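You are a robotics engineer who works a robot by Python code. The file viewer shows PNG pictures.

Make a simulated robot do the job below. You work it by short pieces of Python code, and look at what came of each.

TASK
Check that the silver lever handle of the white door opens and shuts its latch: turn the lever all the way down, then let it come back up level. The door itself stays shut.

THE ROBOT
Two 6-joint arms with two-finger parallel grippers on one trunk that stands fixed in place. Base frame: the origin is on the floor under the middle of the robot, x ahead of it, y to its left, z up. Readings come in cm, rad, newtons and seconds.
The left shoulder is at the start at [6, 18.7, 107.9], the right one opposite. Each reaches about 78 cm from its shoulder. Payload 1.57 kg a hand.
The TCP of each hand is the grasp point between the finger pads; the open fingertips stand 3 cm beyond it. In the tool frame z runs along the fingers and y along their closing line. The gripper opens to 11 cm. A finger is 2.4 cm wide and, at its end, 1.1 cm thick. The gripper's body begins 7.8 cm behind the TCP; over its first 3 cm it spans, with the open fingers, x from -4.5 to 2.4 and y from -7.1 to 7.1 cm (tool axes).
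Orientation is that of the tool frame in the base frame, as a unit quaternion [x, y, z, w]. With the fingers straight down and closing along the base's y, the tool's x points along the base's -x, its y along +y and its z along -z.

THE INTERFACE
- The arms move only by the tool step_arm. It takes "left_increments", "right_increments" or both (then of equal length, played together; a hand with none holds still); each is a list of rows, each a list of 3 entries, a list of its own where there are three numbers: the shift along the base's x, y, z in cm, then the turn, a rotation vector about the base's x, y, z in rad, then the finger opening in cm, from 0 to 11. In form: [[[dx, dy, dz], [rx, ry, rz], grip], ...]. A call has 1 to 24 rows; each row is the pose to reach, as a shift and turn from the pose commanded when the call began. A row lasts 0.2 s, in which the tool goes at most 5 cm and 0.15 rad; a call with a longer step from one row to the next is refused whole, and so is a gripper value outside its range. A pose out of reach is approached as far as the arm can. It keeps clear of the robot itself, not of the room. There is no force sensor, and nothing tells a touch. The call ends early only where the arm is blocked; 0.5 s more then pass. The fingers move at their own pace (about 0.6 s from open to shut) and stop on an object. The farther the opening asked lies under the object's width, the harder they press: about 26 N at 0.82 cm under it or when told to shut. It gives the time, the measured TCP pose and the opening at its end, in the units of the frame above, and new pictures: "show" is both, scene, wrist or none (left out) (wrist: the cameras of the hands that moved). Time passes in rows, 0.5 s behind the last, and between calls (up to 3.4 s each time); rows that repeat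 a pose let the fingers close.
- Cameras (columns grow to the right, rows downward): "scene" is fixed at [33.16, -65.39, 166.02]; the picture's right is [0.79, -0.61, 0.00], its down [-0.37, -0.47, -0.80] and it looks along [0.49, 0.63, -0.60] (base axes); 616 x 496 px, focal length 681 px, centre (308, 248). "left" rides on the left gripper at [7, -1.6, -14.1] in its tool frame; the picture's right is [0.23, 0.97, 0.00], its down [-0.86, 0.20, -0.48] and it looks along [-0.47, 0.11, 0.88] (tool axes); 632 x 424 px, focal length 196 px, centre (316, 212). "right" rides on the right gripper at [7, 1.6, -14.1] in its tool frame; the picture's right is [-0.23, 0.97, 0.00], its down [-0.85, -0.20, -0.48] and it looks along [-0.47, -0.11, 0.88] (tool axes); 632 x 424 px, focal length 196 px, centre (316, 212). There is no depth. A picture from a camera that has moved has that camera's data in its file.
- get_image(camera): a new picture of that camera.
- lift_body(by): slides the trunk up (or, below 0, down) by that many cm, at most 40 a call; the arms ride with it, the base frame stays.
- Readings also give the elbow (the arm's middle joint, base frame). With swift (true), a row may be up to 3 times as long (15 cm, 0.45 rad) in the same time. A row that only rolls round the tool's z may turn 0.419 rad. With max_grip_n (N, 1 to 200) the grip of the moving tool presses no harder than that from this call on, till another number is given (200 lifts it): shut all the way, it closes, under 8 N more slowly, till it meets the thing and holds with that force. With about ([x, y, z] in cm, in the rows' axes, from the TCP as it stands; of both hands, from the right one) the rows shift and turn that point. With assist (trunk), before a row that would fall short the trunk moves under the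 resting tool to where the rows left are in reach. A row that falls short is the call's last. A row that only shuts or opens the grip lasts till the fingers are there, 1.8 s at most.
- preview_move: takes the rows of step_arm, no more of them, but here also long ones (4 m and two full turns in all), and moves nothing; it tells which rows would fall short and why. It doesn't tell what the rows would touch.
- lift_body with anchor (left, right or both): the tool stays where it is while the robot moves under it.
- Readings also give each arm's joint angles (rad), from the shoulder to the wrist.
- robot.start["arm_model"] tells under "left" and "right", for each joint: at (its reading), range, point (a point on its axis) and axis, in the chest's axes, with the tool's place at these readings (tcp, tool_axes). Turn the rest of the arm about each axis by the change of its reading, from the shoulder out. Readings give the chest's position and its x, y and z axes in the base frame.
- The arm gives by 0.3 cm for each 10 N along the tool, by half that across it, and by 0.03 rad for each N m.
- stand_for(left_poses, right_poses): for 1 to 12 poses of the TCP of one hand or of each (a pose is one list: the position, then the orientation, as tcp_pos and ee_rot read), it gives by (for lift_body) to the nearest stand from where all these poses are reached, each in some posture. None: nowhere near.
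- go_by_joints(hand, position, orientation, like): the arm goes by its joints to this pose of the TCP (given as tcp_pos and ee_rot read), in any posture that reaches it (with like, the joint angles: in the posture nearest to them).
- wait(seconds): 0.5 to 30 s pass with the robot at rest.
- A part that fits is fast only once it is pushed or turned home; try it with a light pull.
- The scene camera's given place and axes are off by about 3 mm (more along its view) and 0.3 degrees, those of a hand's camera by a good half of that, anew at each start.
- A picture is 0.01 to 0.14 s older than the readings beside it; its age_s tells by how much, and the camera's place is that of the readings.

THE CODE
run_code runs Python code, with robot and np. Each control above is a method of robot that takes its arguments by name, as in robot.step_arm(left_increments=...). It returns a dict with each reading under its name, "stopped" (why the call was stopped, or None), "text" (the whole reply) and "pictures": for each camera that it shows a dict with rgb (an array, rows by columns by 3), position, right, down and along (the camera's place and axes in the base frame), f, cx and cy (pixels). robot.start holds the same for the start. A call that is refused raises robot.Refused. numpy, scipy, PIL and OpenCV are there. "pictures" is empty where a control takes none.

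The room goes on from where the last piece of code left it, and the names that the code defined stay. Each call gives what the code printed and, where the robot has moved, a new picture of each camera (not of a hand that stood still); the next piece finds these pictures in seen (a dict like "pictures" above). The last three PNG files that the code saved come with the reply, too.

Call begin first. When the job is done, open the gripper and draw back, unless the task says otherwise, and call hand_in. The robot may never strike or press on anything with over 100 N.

Request:
begin()

```text
The code runs in /workdir/runs/start0.
time: 0.0
left_tcp_pos: [33.53, 7.38, 123.79]
left_ee_rot: [-0.001, 1.0, 0.0, -0.001]
left_grip_width: 11.0
left_joint angles: [-0.386, 0.155, 0.0, 1.025, 0.0, 1.962, 0.386]
left_elbow: [13.22, 15.63, 135.67]
right_tcp_pos: [41.42, -30.32, 116.91]
right_ee_rot: [0.0, 1.0, 0.0, -0.002]
right_grip_width: 11.01
right_joint angles: [0.316, 0.354, 0.0, 1.044, 0.0, 1.745, -0.314]
right_elbow: [18.52, -22.89, 133.48]
trunk travel left (down, up): [-60.7, 38.3]
chest position: [0.14, -0.09, 107.78]
chest axes: [[1.0, -0.0004, -0.0009], [0.0004, 1.0, 0.0006], [0.0009, -0.0006, 1.0]]
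at 0 s; pictures: scene, right, left
```

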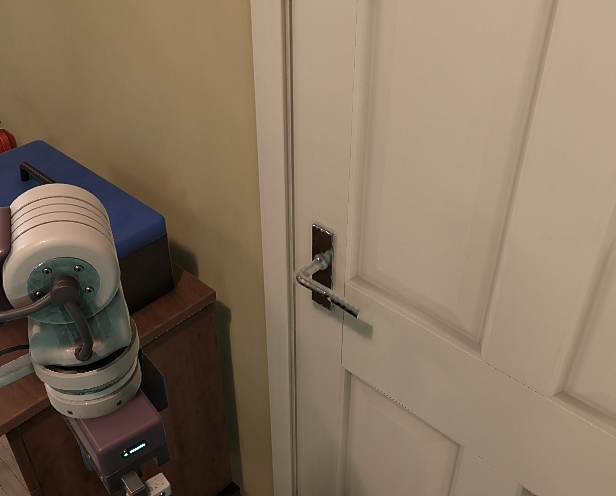

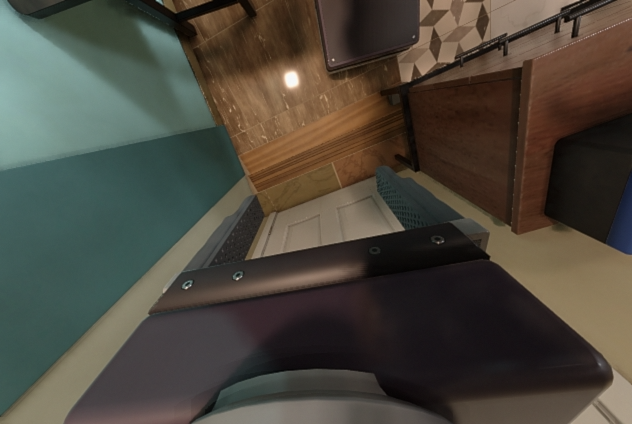

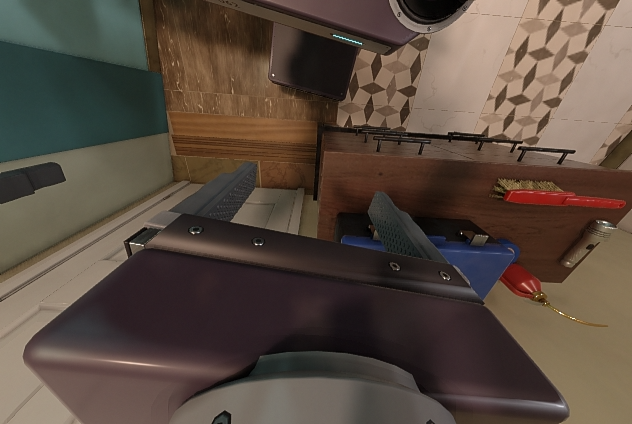

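```python
from PIL import Image
import pprint
s=robot.start
print(s.keys())
for k,v in s.items():
    if k not in('pictures',): print(k, v)
for c,p in s['pictures'].items():
    print(c,{k:(v if k!='rgb' else v.shape) for k,v in p.items()})
def crop(p,box,name,k=5):
    im=Image.fromarray(np.asarray(p['rgb']).astype(np.uint8)).crop(box)
    im=im.resize((im.width*k,im.height*k),Image.BICUBIC); im.save(name)
crop(s['pictures']['scene'],(260,200,400,350),'a.png',6)
```

```text
dict_keys(['stopped', 'text', 'time', 'left_tcp_pos', 'left_ee_rot', 'left_grip_width', 'left_joint angles', 'left_elbow', 'right_tcp_pos', 'right_ee_rot', 'right_grip_width', 'right_joint angles', 'right_elbow', 'trunk travel left (down, up)', 'chest position', 'chest axes', 'pictures', 'arm_model'])
stopped None
text time: 0.0
left_tcp_pos: [33.53, 7.38, 123.79]
left_ee_rot: [-0.001, 1.0, 0.0, -0.001]
left_grip_width: 11.0
left_joint angles: [-0.386, 0.155, 0.0, 1.025, 0.0, 1.962, 0.386]
left_elbow: [13.22, 15.63, 135.67]
right_tcp_pos: [41.42, -30.32, 116.91]
right_ee_rot: [0.0, 1.0, 0.0, -0.002]
right_grip_width: 11.01
right_joint angles: [0.316, 0.354, 0.0, 1.044, 0.0, 1.745, -0.314]
right_elbow: [18.52, -22.89, 133.48]
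trunk travel left (down, up): [-60.7, 38.3]
chest position: [0.14, -0.09, 107.78]
chest axes: [[1.0, -0.0004, -0.0009], [0.0004, 1.0, 0.0006], [0.0009, -0.0006, 1.0]]
time 0.0
left_tcp_pos [33.53, 7.38, 123.79]
left_ee_rot [-0.001, 1.0, 0.0, -0.001]
left_grip_width 11.0
left_joint angles [-0.386, 0.155, 0.0, 1.025, 0.0, 1.962, 0.386]
left_elbow [13.22, 15.63, 135.67]
right_tcp_pos [41.42, -30.32, 116.91]
right_ee_rot [0.0, 1.0, 0.0, -0.002]
right_grip_width 11.01
right_joint angles [0.316, 0.354, 0.0, 1.044, 0.0, 1.745, -0.314]
right_elbow [18.52, -22.89, 133.48]
trunk travel left (down, up) [-60.7, 38.3]
chest position [0.14, -0.09, 107.78]
chest axes [[1.0, -0.0004, -0.0009], [0.0004, 1.0, 0.0006], [0.0009, -0.0006, 1.0]]
arm_model {'left': {'at': [-0.38607, 0.15603, 0.0, 1.02451, 0.0, 1.96105, 0.38572], 'range': [[-2.25147, 2.25147], [-0.31416, 2.70526], [0.0, 0.0], [0.03491, 2.56563], [-2.86234, 2.86234], [-0.95993, 2.00713], [-3.00197, 3.00197]], 'point': [[5.91, 18.79, -9.97], [5.91, 18.8, 0.03], [7.13, 18.3, 8.5], [13.05, 15.9, 27.74], [18.76, 13.58, 33.89], [33.39, 7.64, 40.41], [33.4, 7.63, 33.41]], 'axis': [[-0.0009, 0.0006, 1.0], [0.3765, 0.9264, -0.0002], [0.0, 0.0, 0.0], [0.3765, 0.9264, -0.0002], [-0.8564, 0.348, -0.3814], [0.3765, 0.9264, -0.0002], [-0.0009, 0.0005, 1.0]], 'slides': [False, False, False, False, False, False, False], 'tcp': [33.41, 7.62, 16.11], 'tool_axes': [[-1.0, 0.0004, -0.0009], [0.0004, 1.0, -0.0005], [0.0009, -0.0005, -1.0]]}, 'right': {'at': [0.31521, 0.35413, 0.0, 1.04283, 0.0, 1.74463, -0.31468], 'range': [[-2.25147, 2.25147], [-0.31416, 2.70526], [0.0, 0.0], [0.03491, 2.56563], [-2.86234, 2.86234], [-0.95993, 2.00713], [-3.00197, 3.00197]], 'point': [[5.91, -18.68, -9.95], [5.91, -18.67, 0.05], [8.72, -19.59, 8.09], [18.28, -22.7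, 25.7], [25.26, -24.98, 30.39], [41.26, -30.19, 33.36], [41.26, -30.19, 26.36]], 'axis': [[0.0009, -0.0006, -1.0], [0.31, 0.9507, -0.0003], [0.0, 0.0, 0.0], [0.31, 0.9507, -0.0003], [0.9363, -0.3052, 0.1739], [0.31, 0.9507, -0.0003], [0.0009, -0.0006, -1.0]], 'slides': [False, False, False, False, False, False, False], 'tcp': [41.28, -30.21, 9.06], 'tool_axes': [[-1.0, 0.0005, -0.0009], [0.0005, 1.0, -0.0006], [0.0009, -0.0006, -1.0]]}}
scene {'position': array([ 33.16, -65.39, 166.02]), 'right': array([ 0.7892, -0.6142,  0.    ]), 'down': array([-0.3671, -0.4717, -0.8017]), 'along': array([ 0.4924,  0.6327, -0.5977]), 'f': 681.4, 'cx': 308.0, 'cy': 248.0, 'age_s': 0.03, 'rgb': (496, 616, 3)}
right {'position': array([ 34.54, -28.95, 131.02]), 'right': array([ 2.289e-01,  9.734e-01, -4.000e-04]), 'down': array([ 0.8561, -0.2011,  0.476 ]), 'along': array([ 0.4633, -0.1094, -0.8794]), 'f': 195.8, 'cx': 316.0, 'cy': 212.0, 'age_s': 0.037, 'rgb': (424, 632, 3)}
left {'position': array([ 26.66,   6.06, 138.02]), 'right': array([-0.2264,  0.974 ,  0.0023]), 'down': array([0.8559, 0.1978, 0.4779]), 'along': array([ 0.465 ,  0.1101, -0.8784]), 'f': 195.8, 'cx': 316.0, 'cy': 212.0, 'age_s': 0.027, 'rgb': (424, 632, 3)}
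at 0 s; pictures: a.png
```

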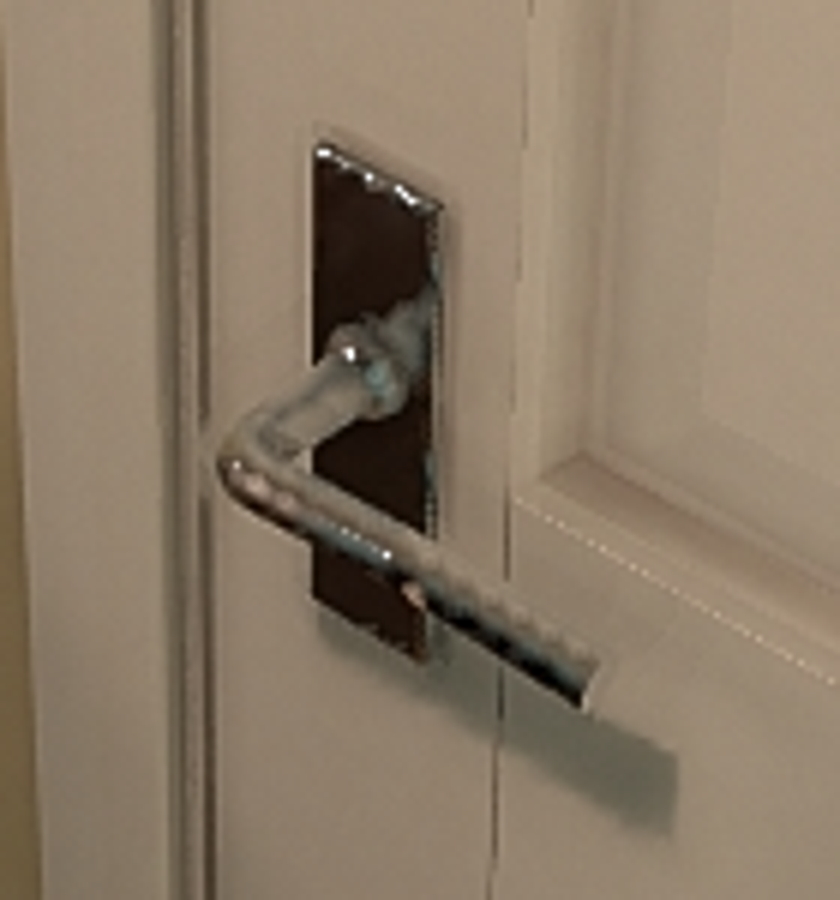

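```python
from scipy.spatial.transform import Rotation as R
def ray(p,u,v):
    d=np.array(p['along'])+np.array(p['right'])*(u-p['cx'])/p['f']+np.array(p['down'])*(v-p['cy'])/p['f']
    return np.array(p['position']),d/np.linalg.norm(d)
def hit(p,u,v,ax,val):
    o,d=ray(p,u,v); return o+d*(val-o[ax])/d[ax]
def proj(p,X):
    d=np.array(X)-p['position']; z=d@p['along']
    return np.array([p['cx']+p['f']*(d@p['right'])/z,p['cy']+p['f']*(d@p['down'])/z])
def tri(obs):
    A=np.zeros((3,3));b=np.zeros(3)
    for p,u,v in obs:
        o,d=ray(p,u,v);M=np.eye(3)-np.outer(d,d);A+=M;b+=M@o
    X=np.linalg.solve(A,b)
    return X,[np.round(proj(p,X)-[u,v],1) for p,u,v in obs]
P0=s['pictures']
for uv in [(275,212),(370,180),(256,194)]: print('R',hit(P0['right'],*uv,2,0))
for uv in [(190,183),(300,189),(172,181)]: print('L',hit(P0['left'],*uv,2,0))
for x in (70,75,80,85):
    print(x,[hit(P0['scene'],*uv,0,x).round(1) for uv in [(322,260),(300,278),(358,314),(346,368),(462,446),(346,283),(560,404)]])
crop(P0['right'],(200,130,500,280),'a.png',4)
crop(P0['left'],(0,130,350,350),'b.png',3)
```

```text
R [ 96.43086135 -75.62154857   0.        ]
R [87.43973849 -2.68291137  0.        ]
R [ 79.17521682 -84.19436279   0.        ]
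L [ 96.91754348 -73.20684073   0.        ]
L [83.20734117  7.13401465  0.        ]
L [ 98.28625139 -86.00668663   0.        ]
70 [array([ 70. , -20.5, 121.1]), array([ 70. , -16.5, 116.1]), array([ 70. , -26.6, 117.7]), array([ 70. , -25.1, 108.3]), array([ 70. , -42.1, 111.8]), array([ 70. , -24.5, 120.5]), array([ 70. , -49.7, 124.9])]
75 [array([ 75. , -14.4, 115. ]), array([ 75. ,  -9.9, 109.3]), array([ 75. , -21.3, 111.1]), array([ 75. , -19.7, 100.5]), array([ 75. , -38.9, 104.4]), array([ 75. , -19. , 114.4]), array([ 75. , -47.6, 119.3])]
80 [array([ 80. ,  -8.3, 109. ]), array([ 80. ,  -3.3, 102.5]), array([ 80. , -16.1, 104.6]), array([ 80. , -14.2,  92.7]), array([ 80. , -35.8,  97. ]), array([ 80. , -13.4, 108.2]), array([ 80. , -45.5, 113.8])]
85 [array([ 85. ,  -2.2, 102.9]), array([85. ,  3.3, 95.7]), array([ 85. , -10.8,  98. ]), array([85. , -8.8, 84.8]), array([ 85. , -32.6,  89.7]), array([ 85. ,  -7.9, 102. ]), array([ 85. , -43.4, 108.2])]
at 0 s; pictures: a.png, b.png
```

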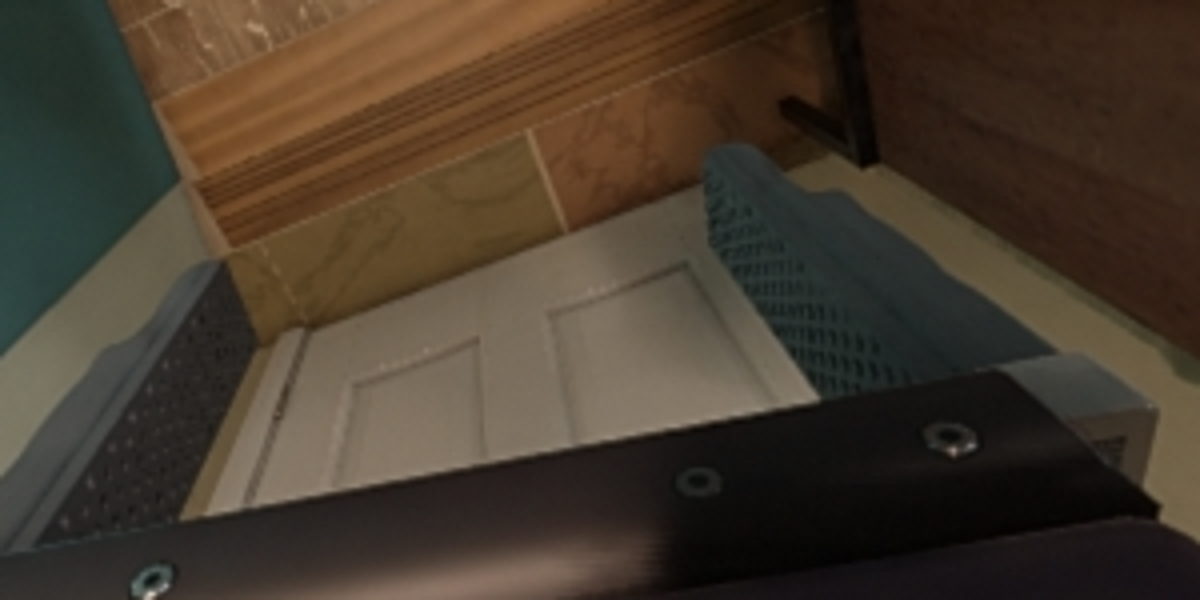

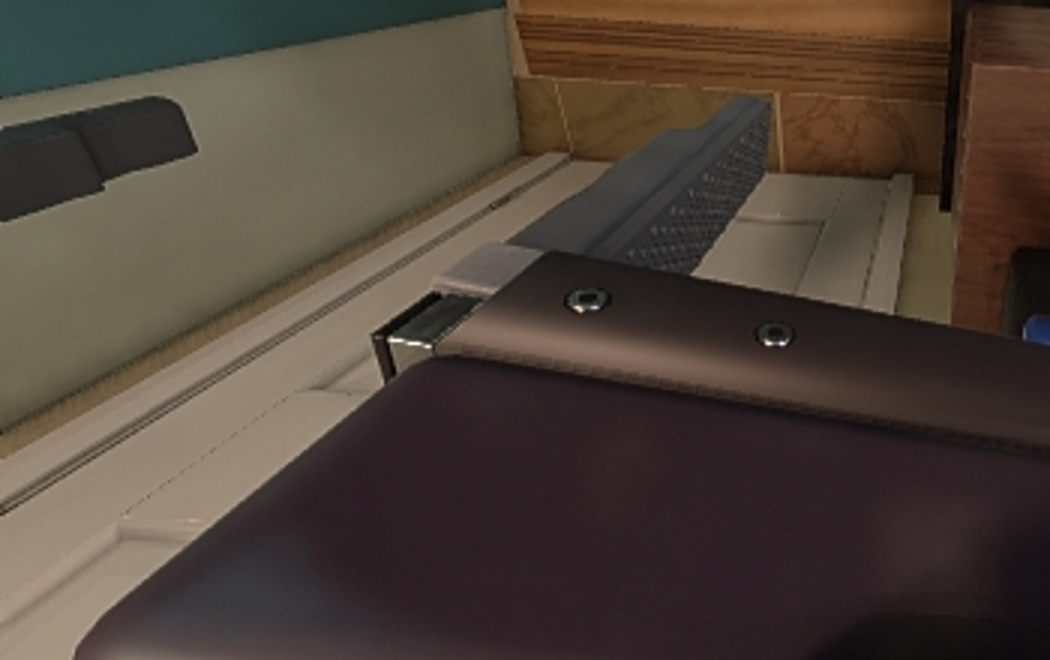

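```python
def quat(x,y,z): return R.from_matrix(np.array([x,y,z]).T).as_quat()
def ori(yaw,roll,pitch=0):
    # fingers forward, camera left at roll=0
    R0=R.from_matrix(np.array([[0,1,0],[0,0,1],[1,0,0]]).T)
    return R.from_euler('z',yaw,degrees=True)*R.from_euler('y',pitch,degrees=True)*R.from_euler('x',roll,degrees=True)*R0
st=robot.start
def rows_to(st,hand,pos,rot,grip,n=None,ms=4,mr=0.13):
    p0=np.array(st[hand+'_tcp_pos']);r0=R.from_quat(st[hand+'_ee_rot'])
    d=np.array(pos)-p0; rv=(rot*r0.inv()).as_rotvec()
    if n is None: n=int(max(1,np.ceil(np.linalg.norm(d)/ms),np.ceil(np.linalg.norm(rv)/mr)))
    return [[(d*(i+1)/n).tolist(),(rv*(i+1)/n).tolist(),grip] for i in range(n)]
for pos in ([60,-15,103],[78,-8,101],[81,-8,101],[83,-8,101]):
    print(pos,robot.stand_for(right_poses=[list(pos)+ori(8,0).as_quat().tolist()])['text'])
rows=rows_to(st,'right',[60,-15,105],ori(8,0),11)
print(len(rows),robot.preview_move(right_increments=rows)['text'])
```

```text
[60, -15, 103] by: -20.0
[78, -8, 101] by: 0.0
[81, -8, 101] by: None
[83, -8, 101] by: None
16 right hand would fall short: row 16 (row 16: joint 4 at its end (1 is at the shoulder); short by 1.4 cm and 0.105 rad; the last pose is in reach with the trunk moved by -10.0 cm; with assist the robot looks for a place from which the rows are in reach)
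at 0 s; pictures: scene
```

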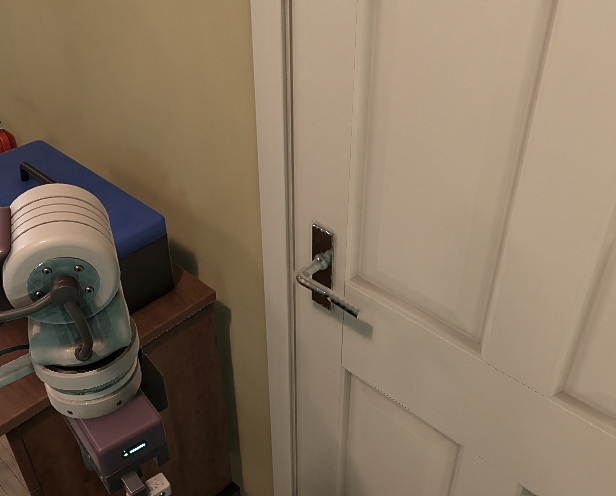

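```python
from scipy.optimize import least_squares
AM=robot.start['arm_model']
def fk(hand,q,chest=np.array([0.14,-0.09,107.78]),full=False):
    m=AM[hand]; Rm=np.eye(3); t=np.zeros(3); pts=[]
    for i in range(7):
        a=np.array(m['axis'][i]);p=np.array(m['point'][i])
        pts.append(Rm@p+t+chest)
        if np.linalg.norm(a)<.5: continue
        Ri=R.from_rotvec(a/np.linalg.norm(a)*(q[i]-m['at'][i])).as_matrix()
        t=t+Rm@(p-Ri@p); Rm=Rm@Ri
    pos=Rm@np.array(m['tcp'])+t+chest; rot=Rm@np.array(m['tool_axes']).T
    return (pos,R.from_matrix(rot),np.array(pts)) if full else (pos,R.from_matrix(rot))
idx=[0,1,3,4,5,6]
def ik(hand,pos,rot,cz=107.78,q0=None,n=25):
    rg=np.array(AM[hand]['range'])[idx]; sols=[]; rng=np.random.default_rng(0)
    for k in range(n if q0 is None else 1):
        x0=rng.uniform(rg[:,0],rg[:,1]) if q0 is None else np.clip(np.array(q0)[idx],rg[:,0]+1e-4,rg[:,1]-1e-4)
        def f(x):
            q=np.zeros(7);q[idx]=x;p,r=fk(hand,q,np.array([0.14,-0.09,cz]))
            return np.r_[p-pos,20*(r*rot.inv()).as_rotvec()]
        r=least_squares(f,x0,bounds=(rg[:,0],rg[:,1]),max_nfev=60)
        q=np.zeros(7);q[idx]=r.x
        if q0 is not None: return q,np.linalg.norm(r.fun)
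        if np.linalg.norm(r.fun)<0.05 and not any(np.abs(q-s_).max()<.05 for s_ in sols): sols.append(q)
    return sols
print(fk('right',st['right_joint angles']))
for pos,cz in (([60,-15,105],107.8),([65,-12,105],107.8),([70,-10,102],107.8),([78,-8,101],107.8),([78,-8,101],100),([80,-8,101],100),([78,-8,101],90)):
    print(pos,cz,[q.round(2).tolist() for q in ik('right',np.array(pos),ori(8,0),cz,n=14)])
```

```text
(array([ 41.38268599, -30.31874956, 116.81654747]), Rotation.from_matrix(array([[-9.99997962e-01,  1.97017946e-03, -4.40338678e-04],
                            [ 1.97025098e-03,  9.99998046e-01, -1.62050472e-04],
                            [ 4.40018549e-04, -1.62917720e-04, -9.99999890e-01]])))
[60, -15, 105] 107.8 []
[65, -12, 105] 107.8 []
[70, -10, 102] 107.8 []
[78, -8, 101] 107.8 [[-0.15, 1.18, 0.0, 1.13, 0.02, -0.74, 1.56]]
[78, -8, 101] 100 [[-0.15, 1.0, 0.0, 1.17, 0.02, -0.61, 1.55]]
[80, -8, 101] 100 [[-0.15, 1.09, 0.0, 0.99, 0.01, -0.51, 1.56]]
[78, -8, 101] 90 [[-0.15, 0.85, 0.0, 1.07, 0.04, -0.35, 1.54]]
at 0 s; pictures: none, as the robot has not moved
```

```python
S=P0['scene'];L=P0['left'];Rr=P0['right']
print('cab corner',tri([(S,215,292),(Rr,514,230)]))
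print('toolbox top corner',tri([(S,164,217),(L,346,262)]))
print('cab front top', tri([(L,322,150),(Rr,526,62)]))
for z in (80,85,90):
    print(z,hit(S,215,292,2,z),hit(Rr,514,230,2,z),hit(Rr,526,62,2,z),hit(L,322,152,2,z),hit(L,600,168,2,z))
for z in (95,100,105):
    print(z,hit(S,164,217,2,z),hit(L,342,238,2,z),hit(L,520,250,2,z))
for cz in (95,90,85,80):
  for pos in ([60,-12,103],[66,-10,102],[72,-9,101],[81,-8,101],[81,-6,95]):
    print(cz,pos,ik('right',np.array(pos),ori(8,0),cz,q0=[-.15,.8,0,1.2,0,-.5,1.56]))
```

```text
cab corner (array([78.20127323, 19.82057528, 84.39028203]), [array([1.4, 3.5]), array([3.4, 0.8])])
toolbox top corner (array([69.43744572, 25.60909876, 96.44038386]), [array([-14.7,  28.3]), array([ 1. , 18.9])])
cab front top (array([36.23485824,  9.96989303, 86.45033587]), [array([-0.1,  0.8]), array([-0.1, -1.2])])
80 [80.97096855 25.47770203 80.        ] [81.74152524 23.31517961 80.        ] [36.71089249 15.68135569 80.        ] [37.7447909  10.55167296 80.        ] [23.36933169 93.36829917 80.        ]
85 [78.19190737 20.19592441 85.        ] [77.11573876 18.19315103 85.        ] [36.49814333 11.30744784 85.        ] [36.78953488 10.16459325 85.        ] [23.65291221 85.84431614 85.        ]
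90 [75.41284618 14.9141468  90.        ] [72.48995228 13.07112245 90.        ] [36.28539416  6.93353999 90.        ] [35.83427885  9.77751354 90.        ] [23.93649272 78.3203331  90.        ]
95 [76.47856212 33.81536251 95.        ] [55.6304725  20.09141927 95.        ] [48.36774555 69.95267215 95.        ]
100 [ 73.42881824  26.83103679 100.        ] [ 52.26337899  18.46061741 100.        ] [ 45.84476257  62.52674559 100.        ]
105 [ 70.37907436  19.84671107 105.        ] [ 48.89628549  16.82981554 105.        ] [ 43.32177959  55.10081903 105.        ]
95 [60, -12, 103] (array([-0.1124448 ,  0.32521748,  0.        ,  2.17039912, -0.03403597,
       -0.92429249,  1.59203239]), np.float64(3.1292451205486406e-10))
95 [66, -10, 102] (array([-0.14866306,  0.51185913,  0.        ,  1.89090752,  0.01225095,
       -0.83120323,  1.56329944]), np.float64(4.597808225123102e-11))
95 [72, -9, 101] (array([-0.15104441,  0.70386344,  0.        ,  1.56908001,  0.0177148 ,
       -0.70142018,  1.55802539]), np.float64(5.328986894621242e-12))
95 [81, -8, 101] (array([-0.14393491,  1.06262334,  0.        ,  0.8410673 ,  0.01325514,
       -0.33211701,  1.55902152]), np.float64(2.239836538410352e-12))
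95 [81, -6, 95] (array([-0.1822623 ,  1.1775767 ,  0.        ,  0.84363022,  0.09786157,
       -0.45148886,  1.48347762]), np.float64(2.8794827924366204e-14))
90 [60, -12, 103] (array([-0.11233031,  0.20802508,  0.        ,  2.09493299, -0.04083167,
       -0.73176967,  1.60191002]), np.float64(2.560647034751939e-14))
90 [66, -10, 102] (array([-0.14856109,  0.41124571,  0.        ,  1.82593534,  0.0144896 ,
       -0.66563133,  1.56015979]), np.float64(1.0755465692186761e-13))
90 [72, -9, 101] (array([-0.15095652,  0.61773524,  0.        ,  1.50866012,  0.02153028,
       -0.55489868,  1.55325818]), np.float64(3.3536087008061646e-14))
90 [81, -8, 101] (array([-0.14386195,  1.02105138,  0.        ,  0.72730299,  0.02415266,
       -0.1768046 ,  1.54777606]), np.float64(2.1951532235756708e-13))
90 [81, -6, 95] (array([-0.18218379,  1.09562085,  0.        ,  0.8127702 ,  0.12816345,
       -0.33937126,  1.45065997]), np.float64(4.721307445106385e-14))
85 [60, -12, 103] (array([-0.11221759,  0.12224654,  0.        ,  1.98617019, -0.05352164,
       -0.53744336,  1.61751157]), np.float64(2.940729105763627e-14))
85 [66, -10, 102] (array([-0.14845867,  0.33611759,  0.        ,  1.72661   ,  0.01875293,
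       -0.49120018,  1.55502031]), np.float64(4.780357864224751e-14))
85 [72, -9, 101] (array([-0.15086785,  0.55538952,  0.        ,  1.4099664 ,  0.02932429,
       -0.39390814,  1.54447896]), np.float64(3.5729136592499794e-13))
85 [81, -8, 101] (array([-0.14380651,  1.05995593,  0.        ,  0.44955239, -0.06758845,
        0.06223705,  1.63901028]), np.float64(5.920643579850689e-14))
85 [81, -6, 95] (array([-0.18209612,  1.04977019,  0.        ,  0.70829671,  0.2252966 ,
       -0.19119469,  1.35026133]), np.float64(3.370253841931056e-14))
80 [60, -12, 103] (array([-0.11210961,  0.06933149,  0.        ,  1.84505434, -0.08164395,
       -0.3438392 ,  1.6484083 ]), np.float64(1.380372928455497e-13))
80 [66, -10, 102] (array([-0.14835495,  0.28946198,  0.        ,  1.59130107,  0.02871937,
       -0.30928247,  1.54419898]), np.float64(3.6821744605365626e-13))
80 [72, -9, 101] (array([-0.15077631,  0.52156978,  0.        ,  1.26705211,  0.05178334,
       -0.2173049 ,  1.52099094]), np.float64(3.030319120957121e-14))
80 [81, -8, 101] (array([-0.14358643,  1.07836477,  0.        ,  0.24834532, -0.01691123,
        0.21984885,  1.58795604]), np.float64(1.2962543070567034))
80 [81, -6, 95] (array([-0.18218274,  1.08310143,  0.        ,  0.44252742,  2.39207847,
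       -0.06251515, -0.82146946]), np.float64(3.381353685293368e-14))
at 0 s; pictures: none, as the robot has not moved
```

```python
st=robot.lift_body(by=-13); print(st['text'])
rows=rows_to(st,'right',[63,-12,103],ori(8,0),11)
pv=robot.preview_move(right_increments=rows); print(len(rows),pv['text'])
```

```text
time: 2.1
left_tcp_pos: [33.46, 7.56, 111.0]
left_ee_rot: [-0.001, 1.0, 0.001, -0.001]
left_grip_width: 11.0
left_joint angles: [-0.387, 0.155, 0.0, 1.03, 0.0, 1.958, 0.386]
left_elbow: [13.34, 15.83, 122.48]
right_tcp_pos: [41.47, -30.39, 103.84]
right_ee_rot: [0.001, 1.0, 0.001, -0.002]
right_grip_width: 11.01
right_joint angles: [0.314, 0.356, 0.0, 1.044, 0.0, 1.744, -0.314]
right_elbow: [18.5, -22.71, 120.66]
trunk travel left (down, up): [-47.7, 51.3]
chest position: [0.05, 0.05, 94.97]
chest axes: [[1.0, 0.0, -0.0009], [0.0, 1.0, 0.0005], [0.0009, -0.0005, 1.0]]
16 right hand would fall short: row 16 (row 16: joint 4 at its end (1 is at the shoulder); short by 1.8 cm and 0.122 rad; another posture of the arm reaches the last pose; with assist the robot looks for a place from which the rows are in reach)
at 2 s; pictures: scene, right, left
```

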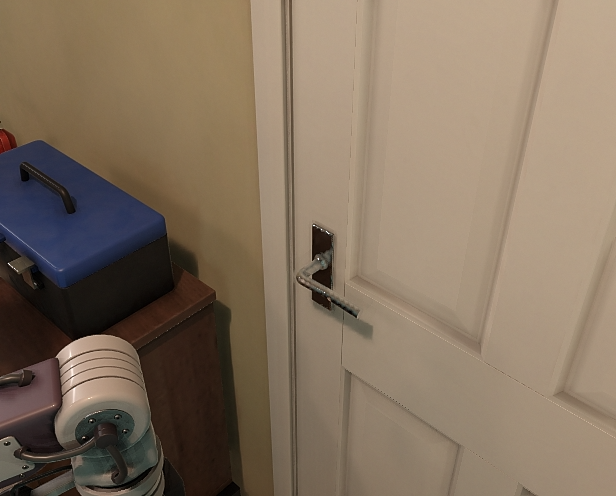

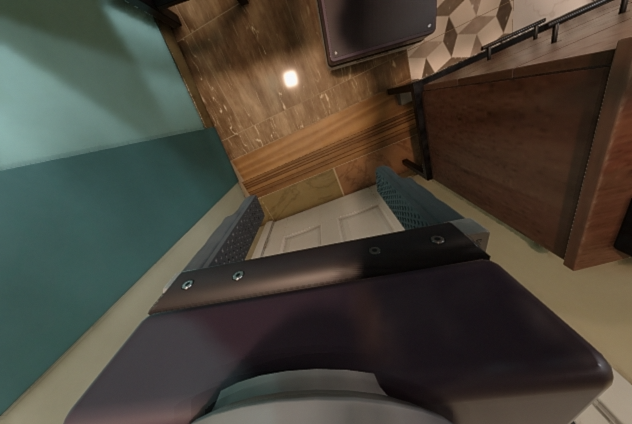

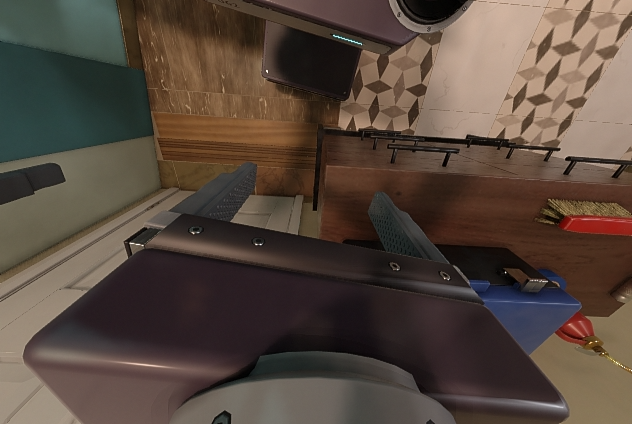

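```python
q,e=ik('right',np.array([63,-12,103]),ori(8,0),95,q0=[-.15,.5,0,1.9,0,-.8,1.56]);print(q,e)
q0=np.array(st['right_joint angles'])
for t in np.linspace(0,1,6): print(fk('right',q0+(q-q0)*t,np.array([0,0,95]))[0].round(1))
st=robot.go_by_joints(hand='right',position=[63,-12,103],orientation=ori(8,0).as_quat().tolist(),like=q.tolist()); print(st['text'])
```

```text
[-0.10226985  0.40327551  0.          2.03577762 -0.0489416  -0.8680406
  1.60316173] 2.43254298452986e-13
[ 41.3 -30.2 104. ]
[ 50.7 -29.4  99.9]
[ 58.3 -26.8  97.9]
[ 63.3 -22.5  98. ]
[ 64.9 -17.2  99.9]
[ 62.9 -11.9 103. ]
time: 6.1
left_tcp_pos: [33.47, 7.61, 110.97]
left_ee_rot: [-0.001, 1.0, 0.0, -0.001]
left_grip_width: 11.0
left_joint angles: [-0.387, 0.155, 0.0, 1.031, 0.0, 1.957, 0.386]
left_elbow: [12.91, 15.85, 122.94]
right_tcp_pos: [63.01, -12.03, 102.94]
right_ee_rot: [0.464, 0.533, 0.533, 0.465]
right_grip_width: 11.01
right_joint angles: [-0.105, 0.4, 0.0, 2.035, -0.04, -0.866, 1.597]
right_elbow: [20.03, -17.42, 120.29]
trunk travel left (down, up): [-47.7, 51.3]
chest position: [0.06, 0.09, 94.97]
chest axes: [[1.0, 0.0, -0.001], [0.0, 1.0, 0.0001], [0.001, -0.0001, 1.0]]
at 6 s; pictures: scene, right
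```

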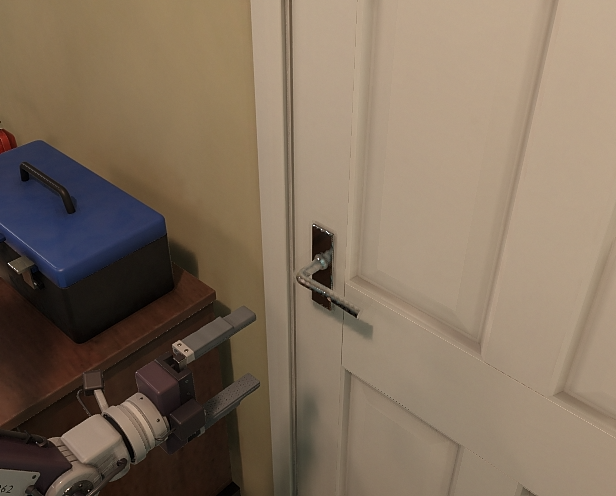

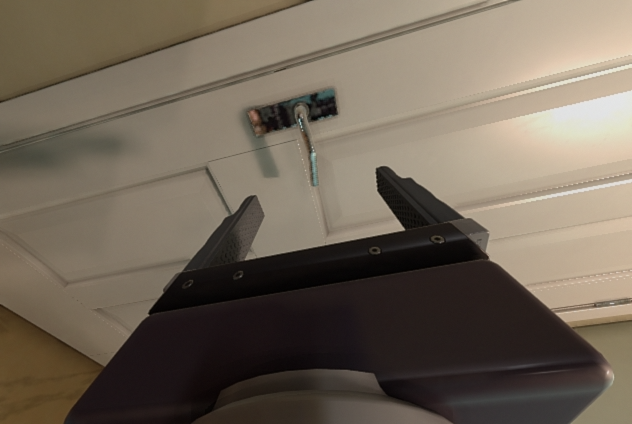

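```python
V1=seen['right'];S1=seen['scene']
print({k:v for k,v in V1.items() if k!='rgb'})
crop(V1,(230,70,360,200),'a.png',8)
crop(S1,(280,210,380,330),'b.png',8)
```

```text
{'position': array([ 48.12,  -7.  , 104.7 ]), 'right': array([ 0.0318, -0.225 ,  0.9738]), 'down': array([-0.3578, -0.9123, -0.1992]), 'along': array([ 0.9333, -0.3421, -0.1095]), 'f': 195.8, 'cx': 316.0, 'cy': 212.0, 'age_s': 0.023}
at 6 s; pictures: a.png, b.png
```

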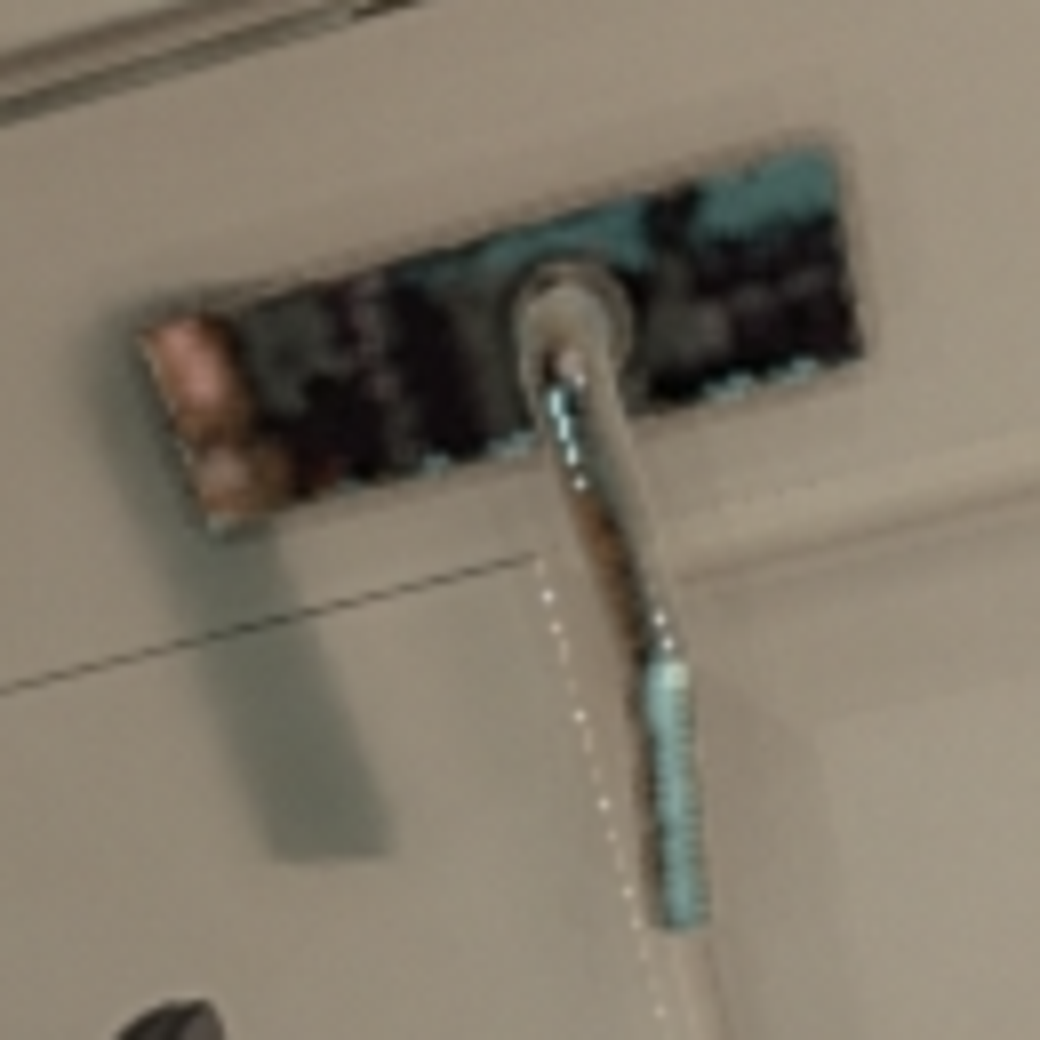

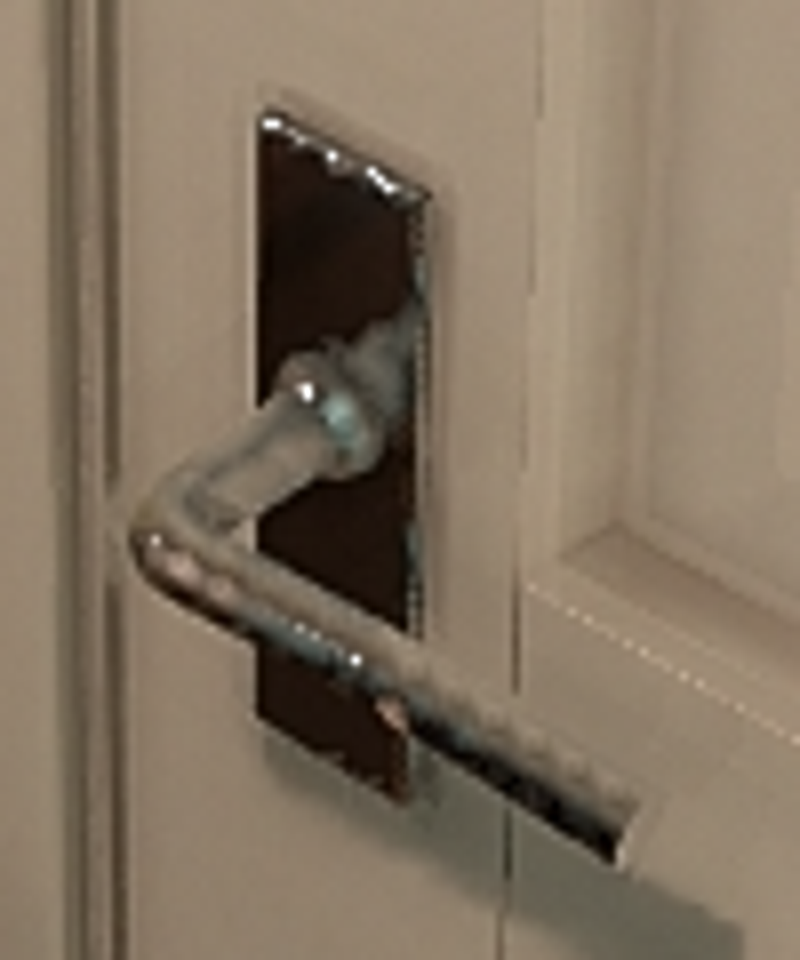

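```python
def a(u,v): return (V1,230+u/8,70+v/8)
def b(u,v): return (S1,280+u/8,210+v/8)
F={'plate TL':[a(830,143),b(260,120)],'plate TR':[a(862,355),b(420,200)],'plate BL':[a(140,332),b(256,715)],'plate BR':[a(215,530),b(405,802)],
'tip':[a(682,926),b(625,835)],'elbow':[a(572,350),b(170,540)],'collar':[a(568,325),b(330,415)],'panel corner':[a(538,556),b(525,582)],'low panel':[(V1,207,166),(S1,345,368)]}
for k,o in F.items():
    X,e=tri(o);print(k,X.round(2),e)
crop(V1,(0,0,632,424),'a.png',2)
crop(S1,(240,150,616,496),'b.png',3)
```

```text
plate TL [ 8.4900e+01 -1.0000e-01  1.0809e+02] [array([ 0.3, -0.6]), array([0.4, 0.5])]
plate TR [ 85.59  -3.95 108.09] [array([ 0.4, -0.8]), array([0.5, 0.8])]
plate BL [ 8.493e+01 -4.000e-02  9.326e+01] [array([ 0.5, -1.1]), array([0.4, 1.1])]
plate BR [85.52 -4.07 93.38] [array([ 0.7, -1.2]), array([0.4, 1.4])]
tip [ 81.79 -14.33 101.91] [array([ 0.8, -1.2]), array([0.5, 1.8])]
elbow [ 80.35  -3.15 102.34] [array([ 0.1, -0.1]), array([0. , 0.1])]
collar [ 85.15  -2.   102.12] [array([ 0.4, -0.9]), array([0.5, 0.8])]
panel corner [ 86.43  -6.28 100.15] [array([ 0.4, -0.7]), array([0.3, 0.8])]
low panel [86.53 -6.89 81.78] [array([ 1.1, -1.4]), array([0.1, 2. ])]
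at 6 s; pictures: a.png, b.png
```

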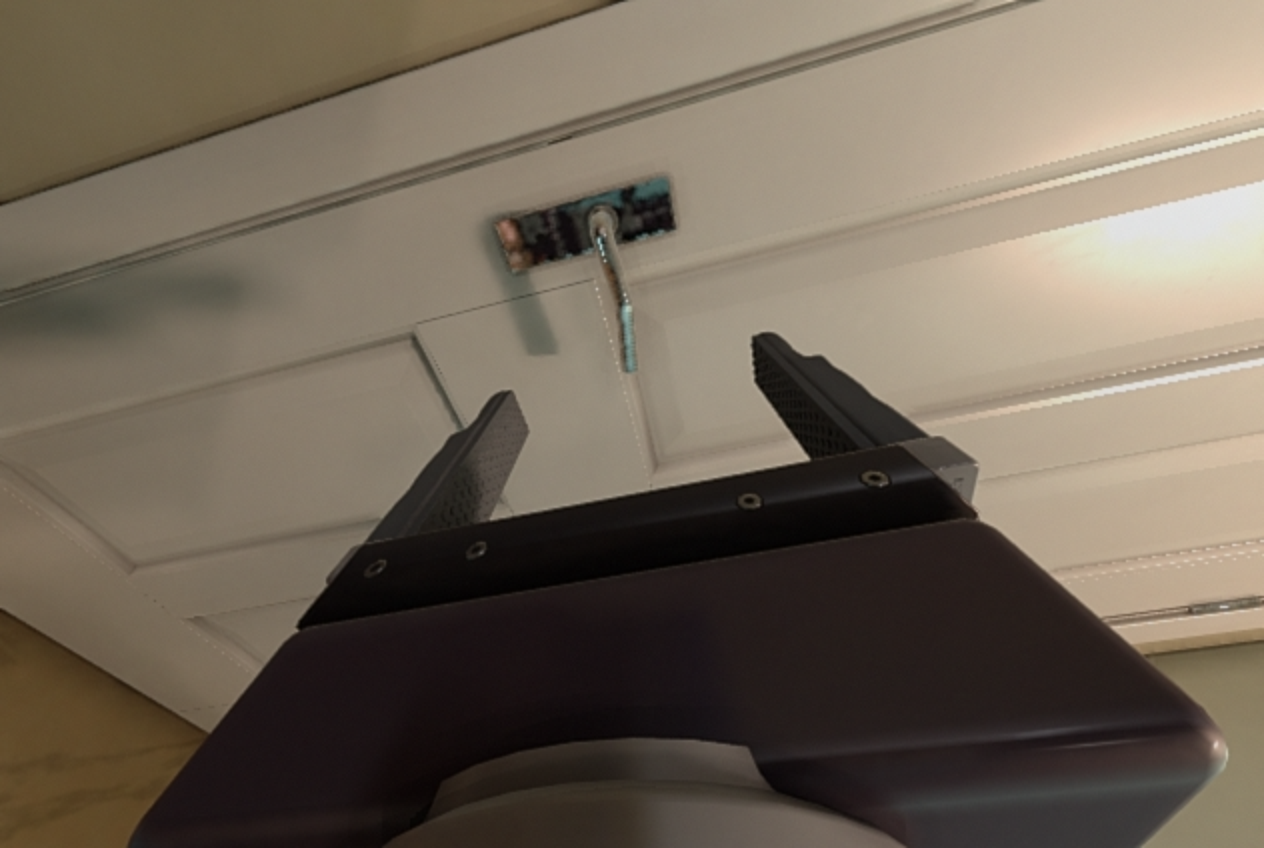

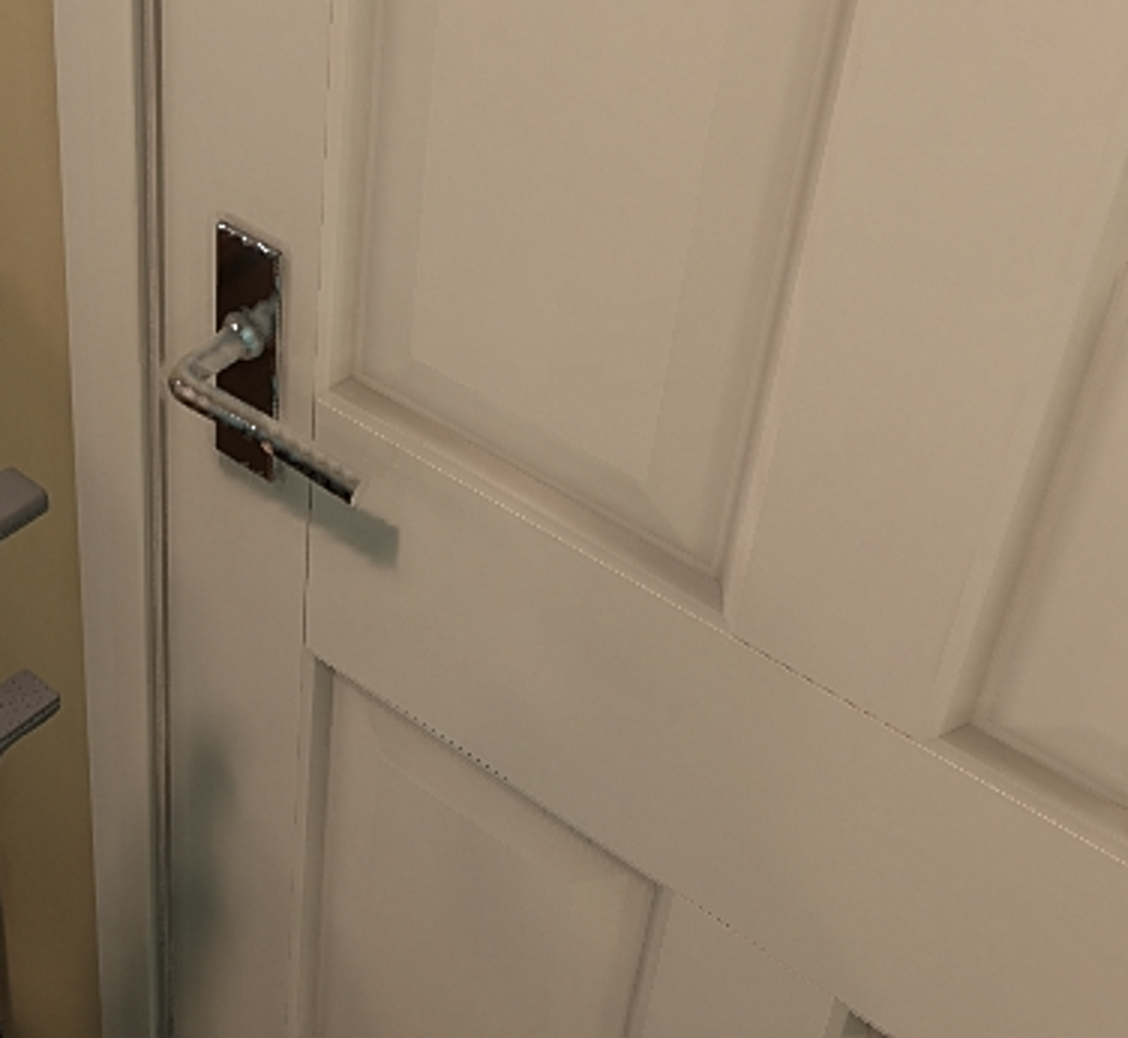

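```python
A=hit(S1,240+317/3,150+398/3,2,100.15);B=hit(S1,240+1128/3,150+862/3,2,100.15);print(A,B,np.degrees(np.arctan2(B[0]-A[0],A[1]-B[1])))
A=hit(S1,240+316/3,150+655/3,2,81.8);B=hit(S1,240+890/3,150+1036/3,2,81.8);print(A,B,np.degrees(np.arctan2(B[0]-A[0],A[1]-B[1])))
rows=rows_to(st,'right',[72,-11.5,102.2],ori(8,0),7,ms=2)
print(robot.preview_move(right_increments=rows)['text'])
st=robot.step_arm(right_increments=rows,show='both');print(st['text'])
V2=robot.get_image(camera='right')['pictures']['right']
crop(V2,(220,50,400,230),'a.png',6)
```

```text
[ 86.53272785  -6.09547755 100.15      ] [ 93.14233677 -47.40561566 100.15      ] 9.09025910066088
[86.79568842 -6.63502003 81.8       ] [ 92.29439618 -41.1893915   81.8       ] 9.04178147084231
every row is in reach
time: 7.6
left_tcp_pos: [33.46, 7.6, 110.98]
left_ee_rot: [-0.001, 1.0, 0.001, -0.001]
left_grip_width: 11.0
left_joint angles: [-0.387, 0.152, 0.0, 1.033, 0.0, 1.957, 0.387]
left_elbow: [12.91, 15.85, 122.94]
right_tcp_pos: [71.96, -11.53, 102.3]
right_ee_rot: [0.464, 0.534, 0.535, 0.462]
right_grip_width: 7.0
right_joint angles: [-0.091, 0.663, 0.0, 1.583, -0.087, -0.675, 1.641]
right_elbow: [25.96, -16.58, 115.57]
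right joints allow a turn about the tool's z of: [1.396, -4.538]
trunk travel left (down, up): [-47.7, 51.3]
chest position: [0.09, 0.09, 94.97]
chest axes: [[1.0, 0.0, -0.0013], [0.0, 1.0, 0.0002], [0.0013, -0.0002, 1.0]]
at 8 s; pictures: scene, right, a.png
```

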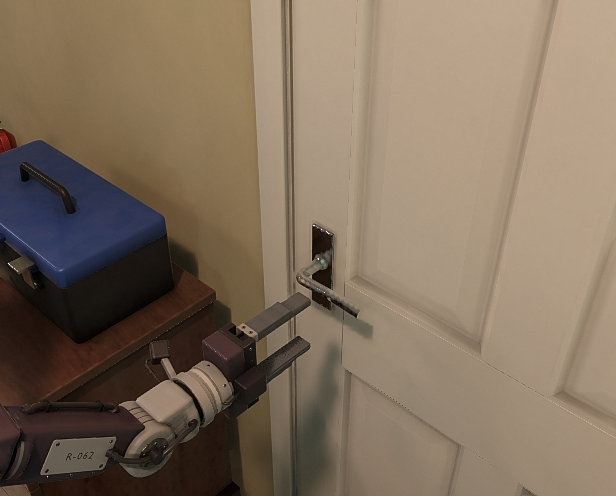

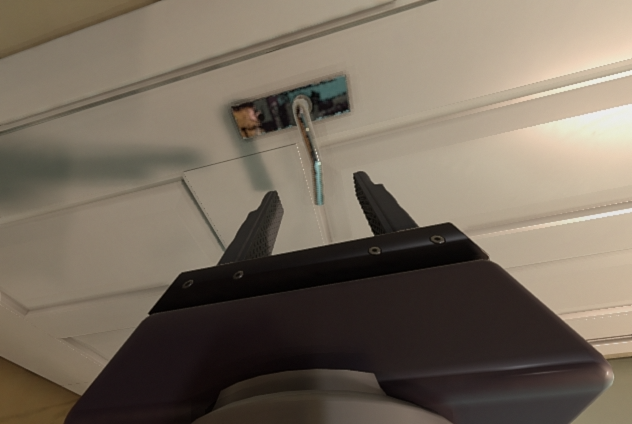

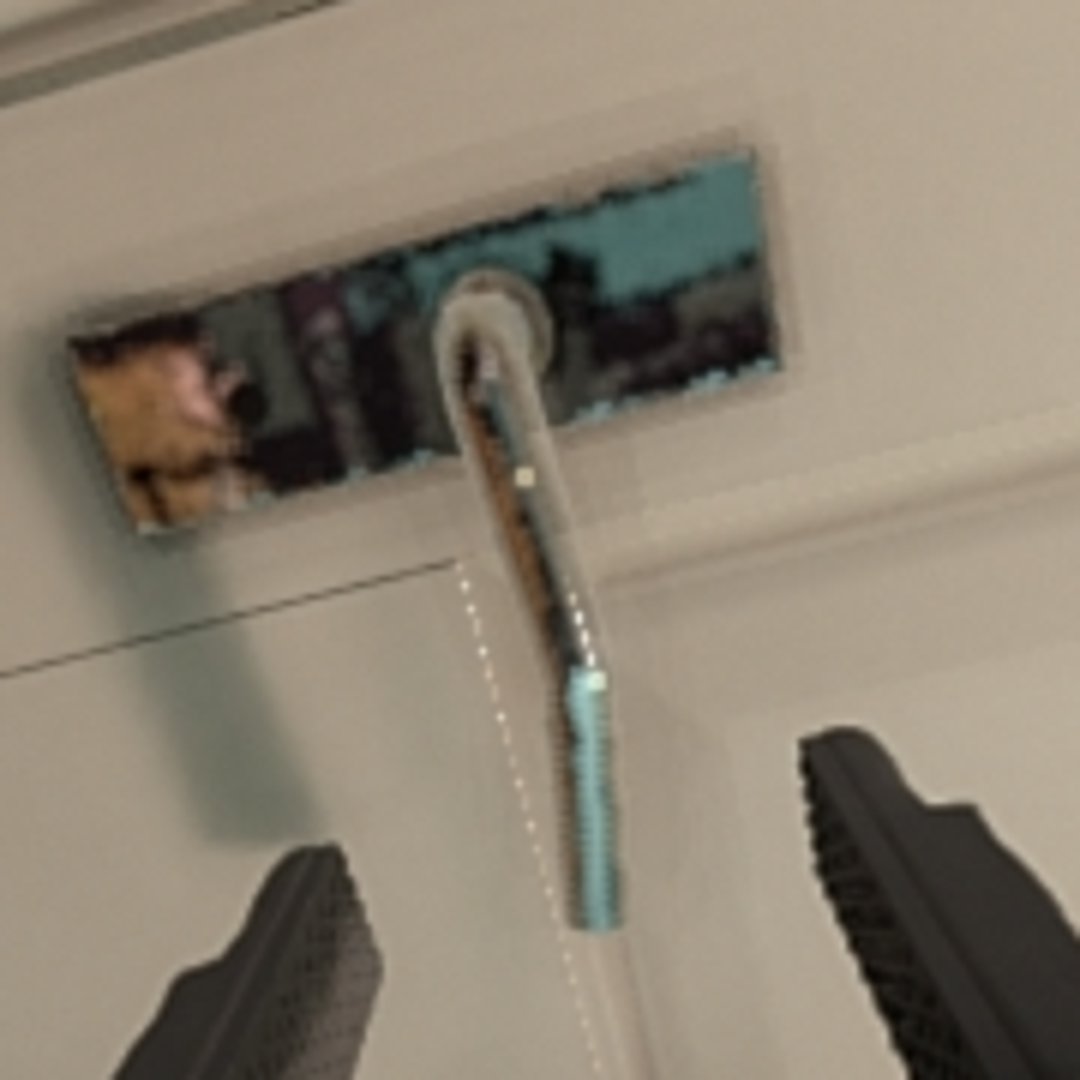

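```python
def c(u,v): return (V2,220+u/6,50+v/6)
F['plate TL'].append(c(755,150));F['plate TR'].append(c(780,368));F['plate BL'].append(c(66,338));F['plate BR'].append(c(140,535))
F['tip'].append(c(597,926));F['collar'].append(c(493,328));F['elbow'].append(c(480,340));F['panel corner'].append(c(458,562))
F['kink']=[a(662,660),c(580,672),b(405,690)]
yaw=9.05
n=np.array([np.cos(np.radians(yaw)),np.sin(np.radians(yaw)),0]); l=np.array([np.sin(np.radians(yaw)),-np.cos(np.radians(yaw)),0]); up=np.array([0,0,1.])
X0=tri(F['collar'])[0]
for k,o in F.items():
    X,e=tri(o);print(k,X.round(2),np.round([(X-X0)@n,(X-X0)@l,(X-X0)@up],2),e)
def hitn(p,u,v,off):
    o,d=ray(p,u,v); t=((X0+n*off-o)@n)/(d@n); X=o+t*d
    return np.round([(X-X0)@n,(X-X0)@l,(X-X0)@up],2)
for nm,pts in dict(collar=[(493,328)],plate=[(755,150),(780,368),(66,338),(140,535)]).items():
    print(nm,[hitn(*c(*p),0) for p in pts])
print([hitn(*c(*p),-5.1) for p in [(480,340),(460,440),(550,420),(545,680),(610,665),(570,928),(622,924)]])
# finger check in scene
S2=seen['scene']
crop(S2,(230,250,380,380),'a.png',7)
p=np.array(st['right_tcp_pos']);r=R.from_quat(st['right_ee_rot'])
for y in (3.5,4.6,-3.5,-4.6):
    for x in (-1.2,1.2):
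        X=p+r.apply([x,y,3]); print(x,y,((proj(S2,X)-[230,250])*7).round(),((proj(V2,X)-[220,50])*6).round())
```

```text
plate TL [ 84.84  -0.15 108.16] [ 0.03 -1.88  5.96] [array([ 0.8, -0.5]), array([0.3, 0.4]), array([-0.7, -0.1])]
plate TR [ 85.54  -4.02 108.13] [0.11 2.06 5.94] [array([ 0.8, -0.4]), array([0.5, 0.9]), array([-0.4, -0.6])]
plate BL [ 8.492e+01 -6.000e-02  9.328e+01] [ 0.12 -1.96 -8.91] [array([ 0.6, -1. ]), array([0.5, 1.1]), array([-0.2, -0.1])]
plate BR [85.51 -4.09 93.33] [ 0.07  2.12 -8.86] [array([ 0.4, -1. ]), array([0.5, 1.7]), array([ 0.5, -0.5])]
tip [ 81.75 -14.39 101.89] [-5.26 11.7  -0.3 ] [array([ 0.7, -0.8]), array([0.5, 2.2]), array([ 0.4, -1. ])]
elbow [ 80.39  -3.03 102.31] [-4.82  0.27  0.11] [array([-0.3, -0.9]), array([-0.2, -0.3]), array([0.3, 1.6])]
collar [ 85.11  -2.01 102.19] [0. 0. 0.] [array([ 0.9, -0.9]), array([0.3, 0.6]), array([-0.8,  0.4])]
panel corner [ 86.41  -6.32 100.16] [ 0.61  4.46 -2.03] [array([ 0.5, -0.5]), array([0.4, 0.9]), array([-0.1, -0.3])]
low panel [86.53 -6.89 81.78] [  0.63   5.05 -20.41] [array([ 1.1, -1.4]), array([0.1, 2. ])]
kink [ 81.02  -9.02 102.61] [-5.14  6.28  0.42] [array([-0.1,  0.6]), array([-0.8,  0.7]), array([-0.5, -1.4])]
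collar [array([ 0.  , -0.03,  0.1 ])]
plate [array([ 0.  , -1.85,  6.04]), array([-0.  ,  2.13,  5.97]), array([ 0.  , -1.94, -8.85]), array([ 0.  ,  2.16, -8.94])]
[array([-5.1 ,  0.11,  0.14]), array([-5.1 ,  1.58, -0.65]), array([-5.1 ,  1.64,  1.04]), array([-5.1 ,  6.23, -0.2 ]), array([-5.1 ,  6.24,  1.14]), array([-5.1 , 11.82, -1.  ]), array([-5.1 , 11.99,  0.16])]
-1.2 3.5 [572. 401.] [802. 878.]
1.2 3.5 [482. 342.] [780. 736.]
-1.2 4.6 [573. 357.] [871. 863.]
1.2 4.6 [481. 299.] [853. 719.]
-1.2 -3.5 [570. 665.] [384. 964.]
1.2 -3.5 [484. 606.] [338. 833.]
-1.2 -4.6 [570. 705.] [321. 977.]
1.2 -4.6 [484. 645.] [272. 848.]
at 8 s; pictures: a.png
```

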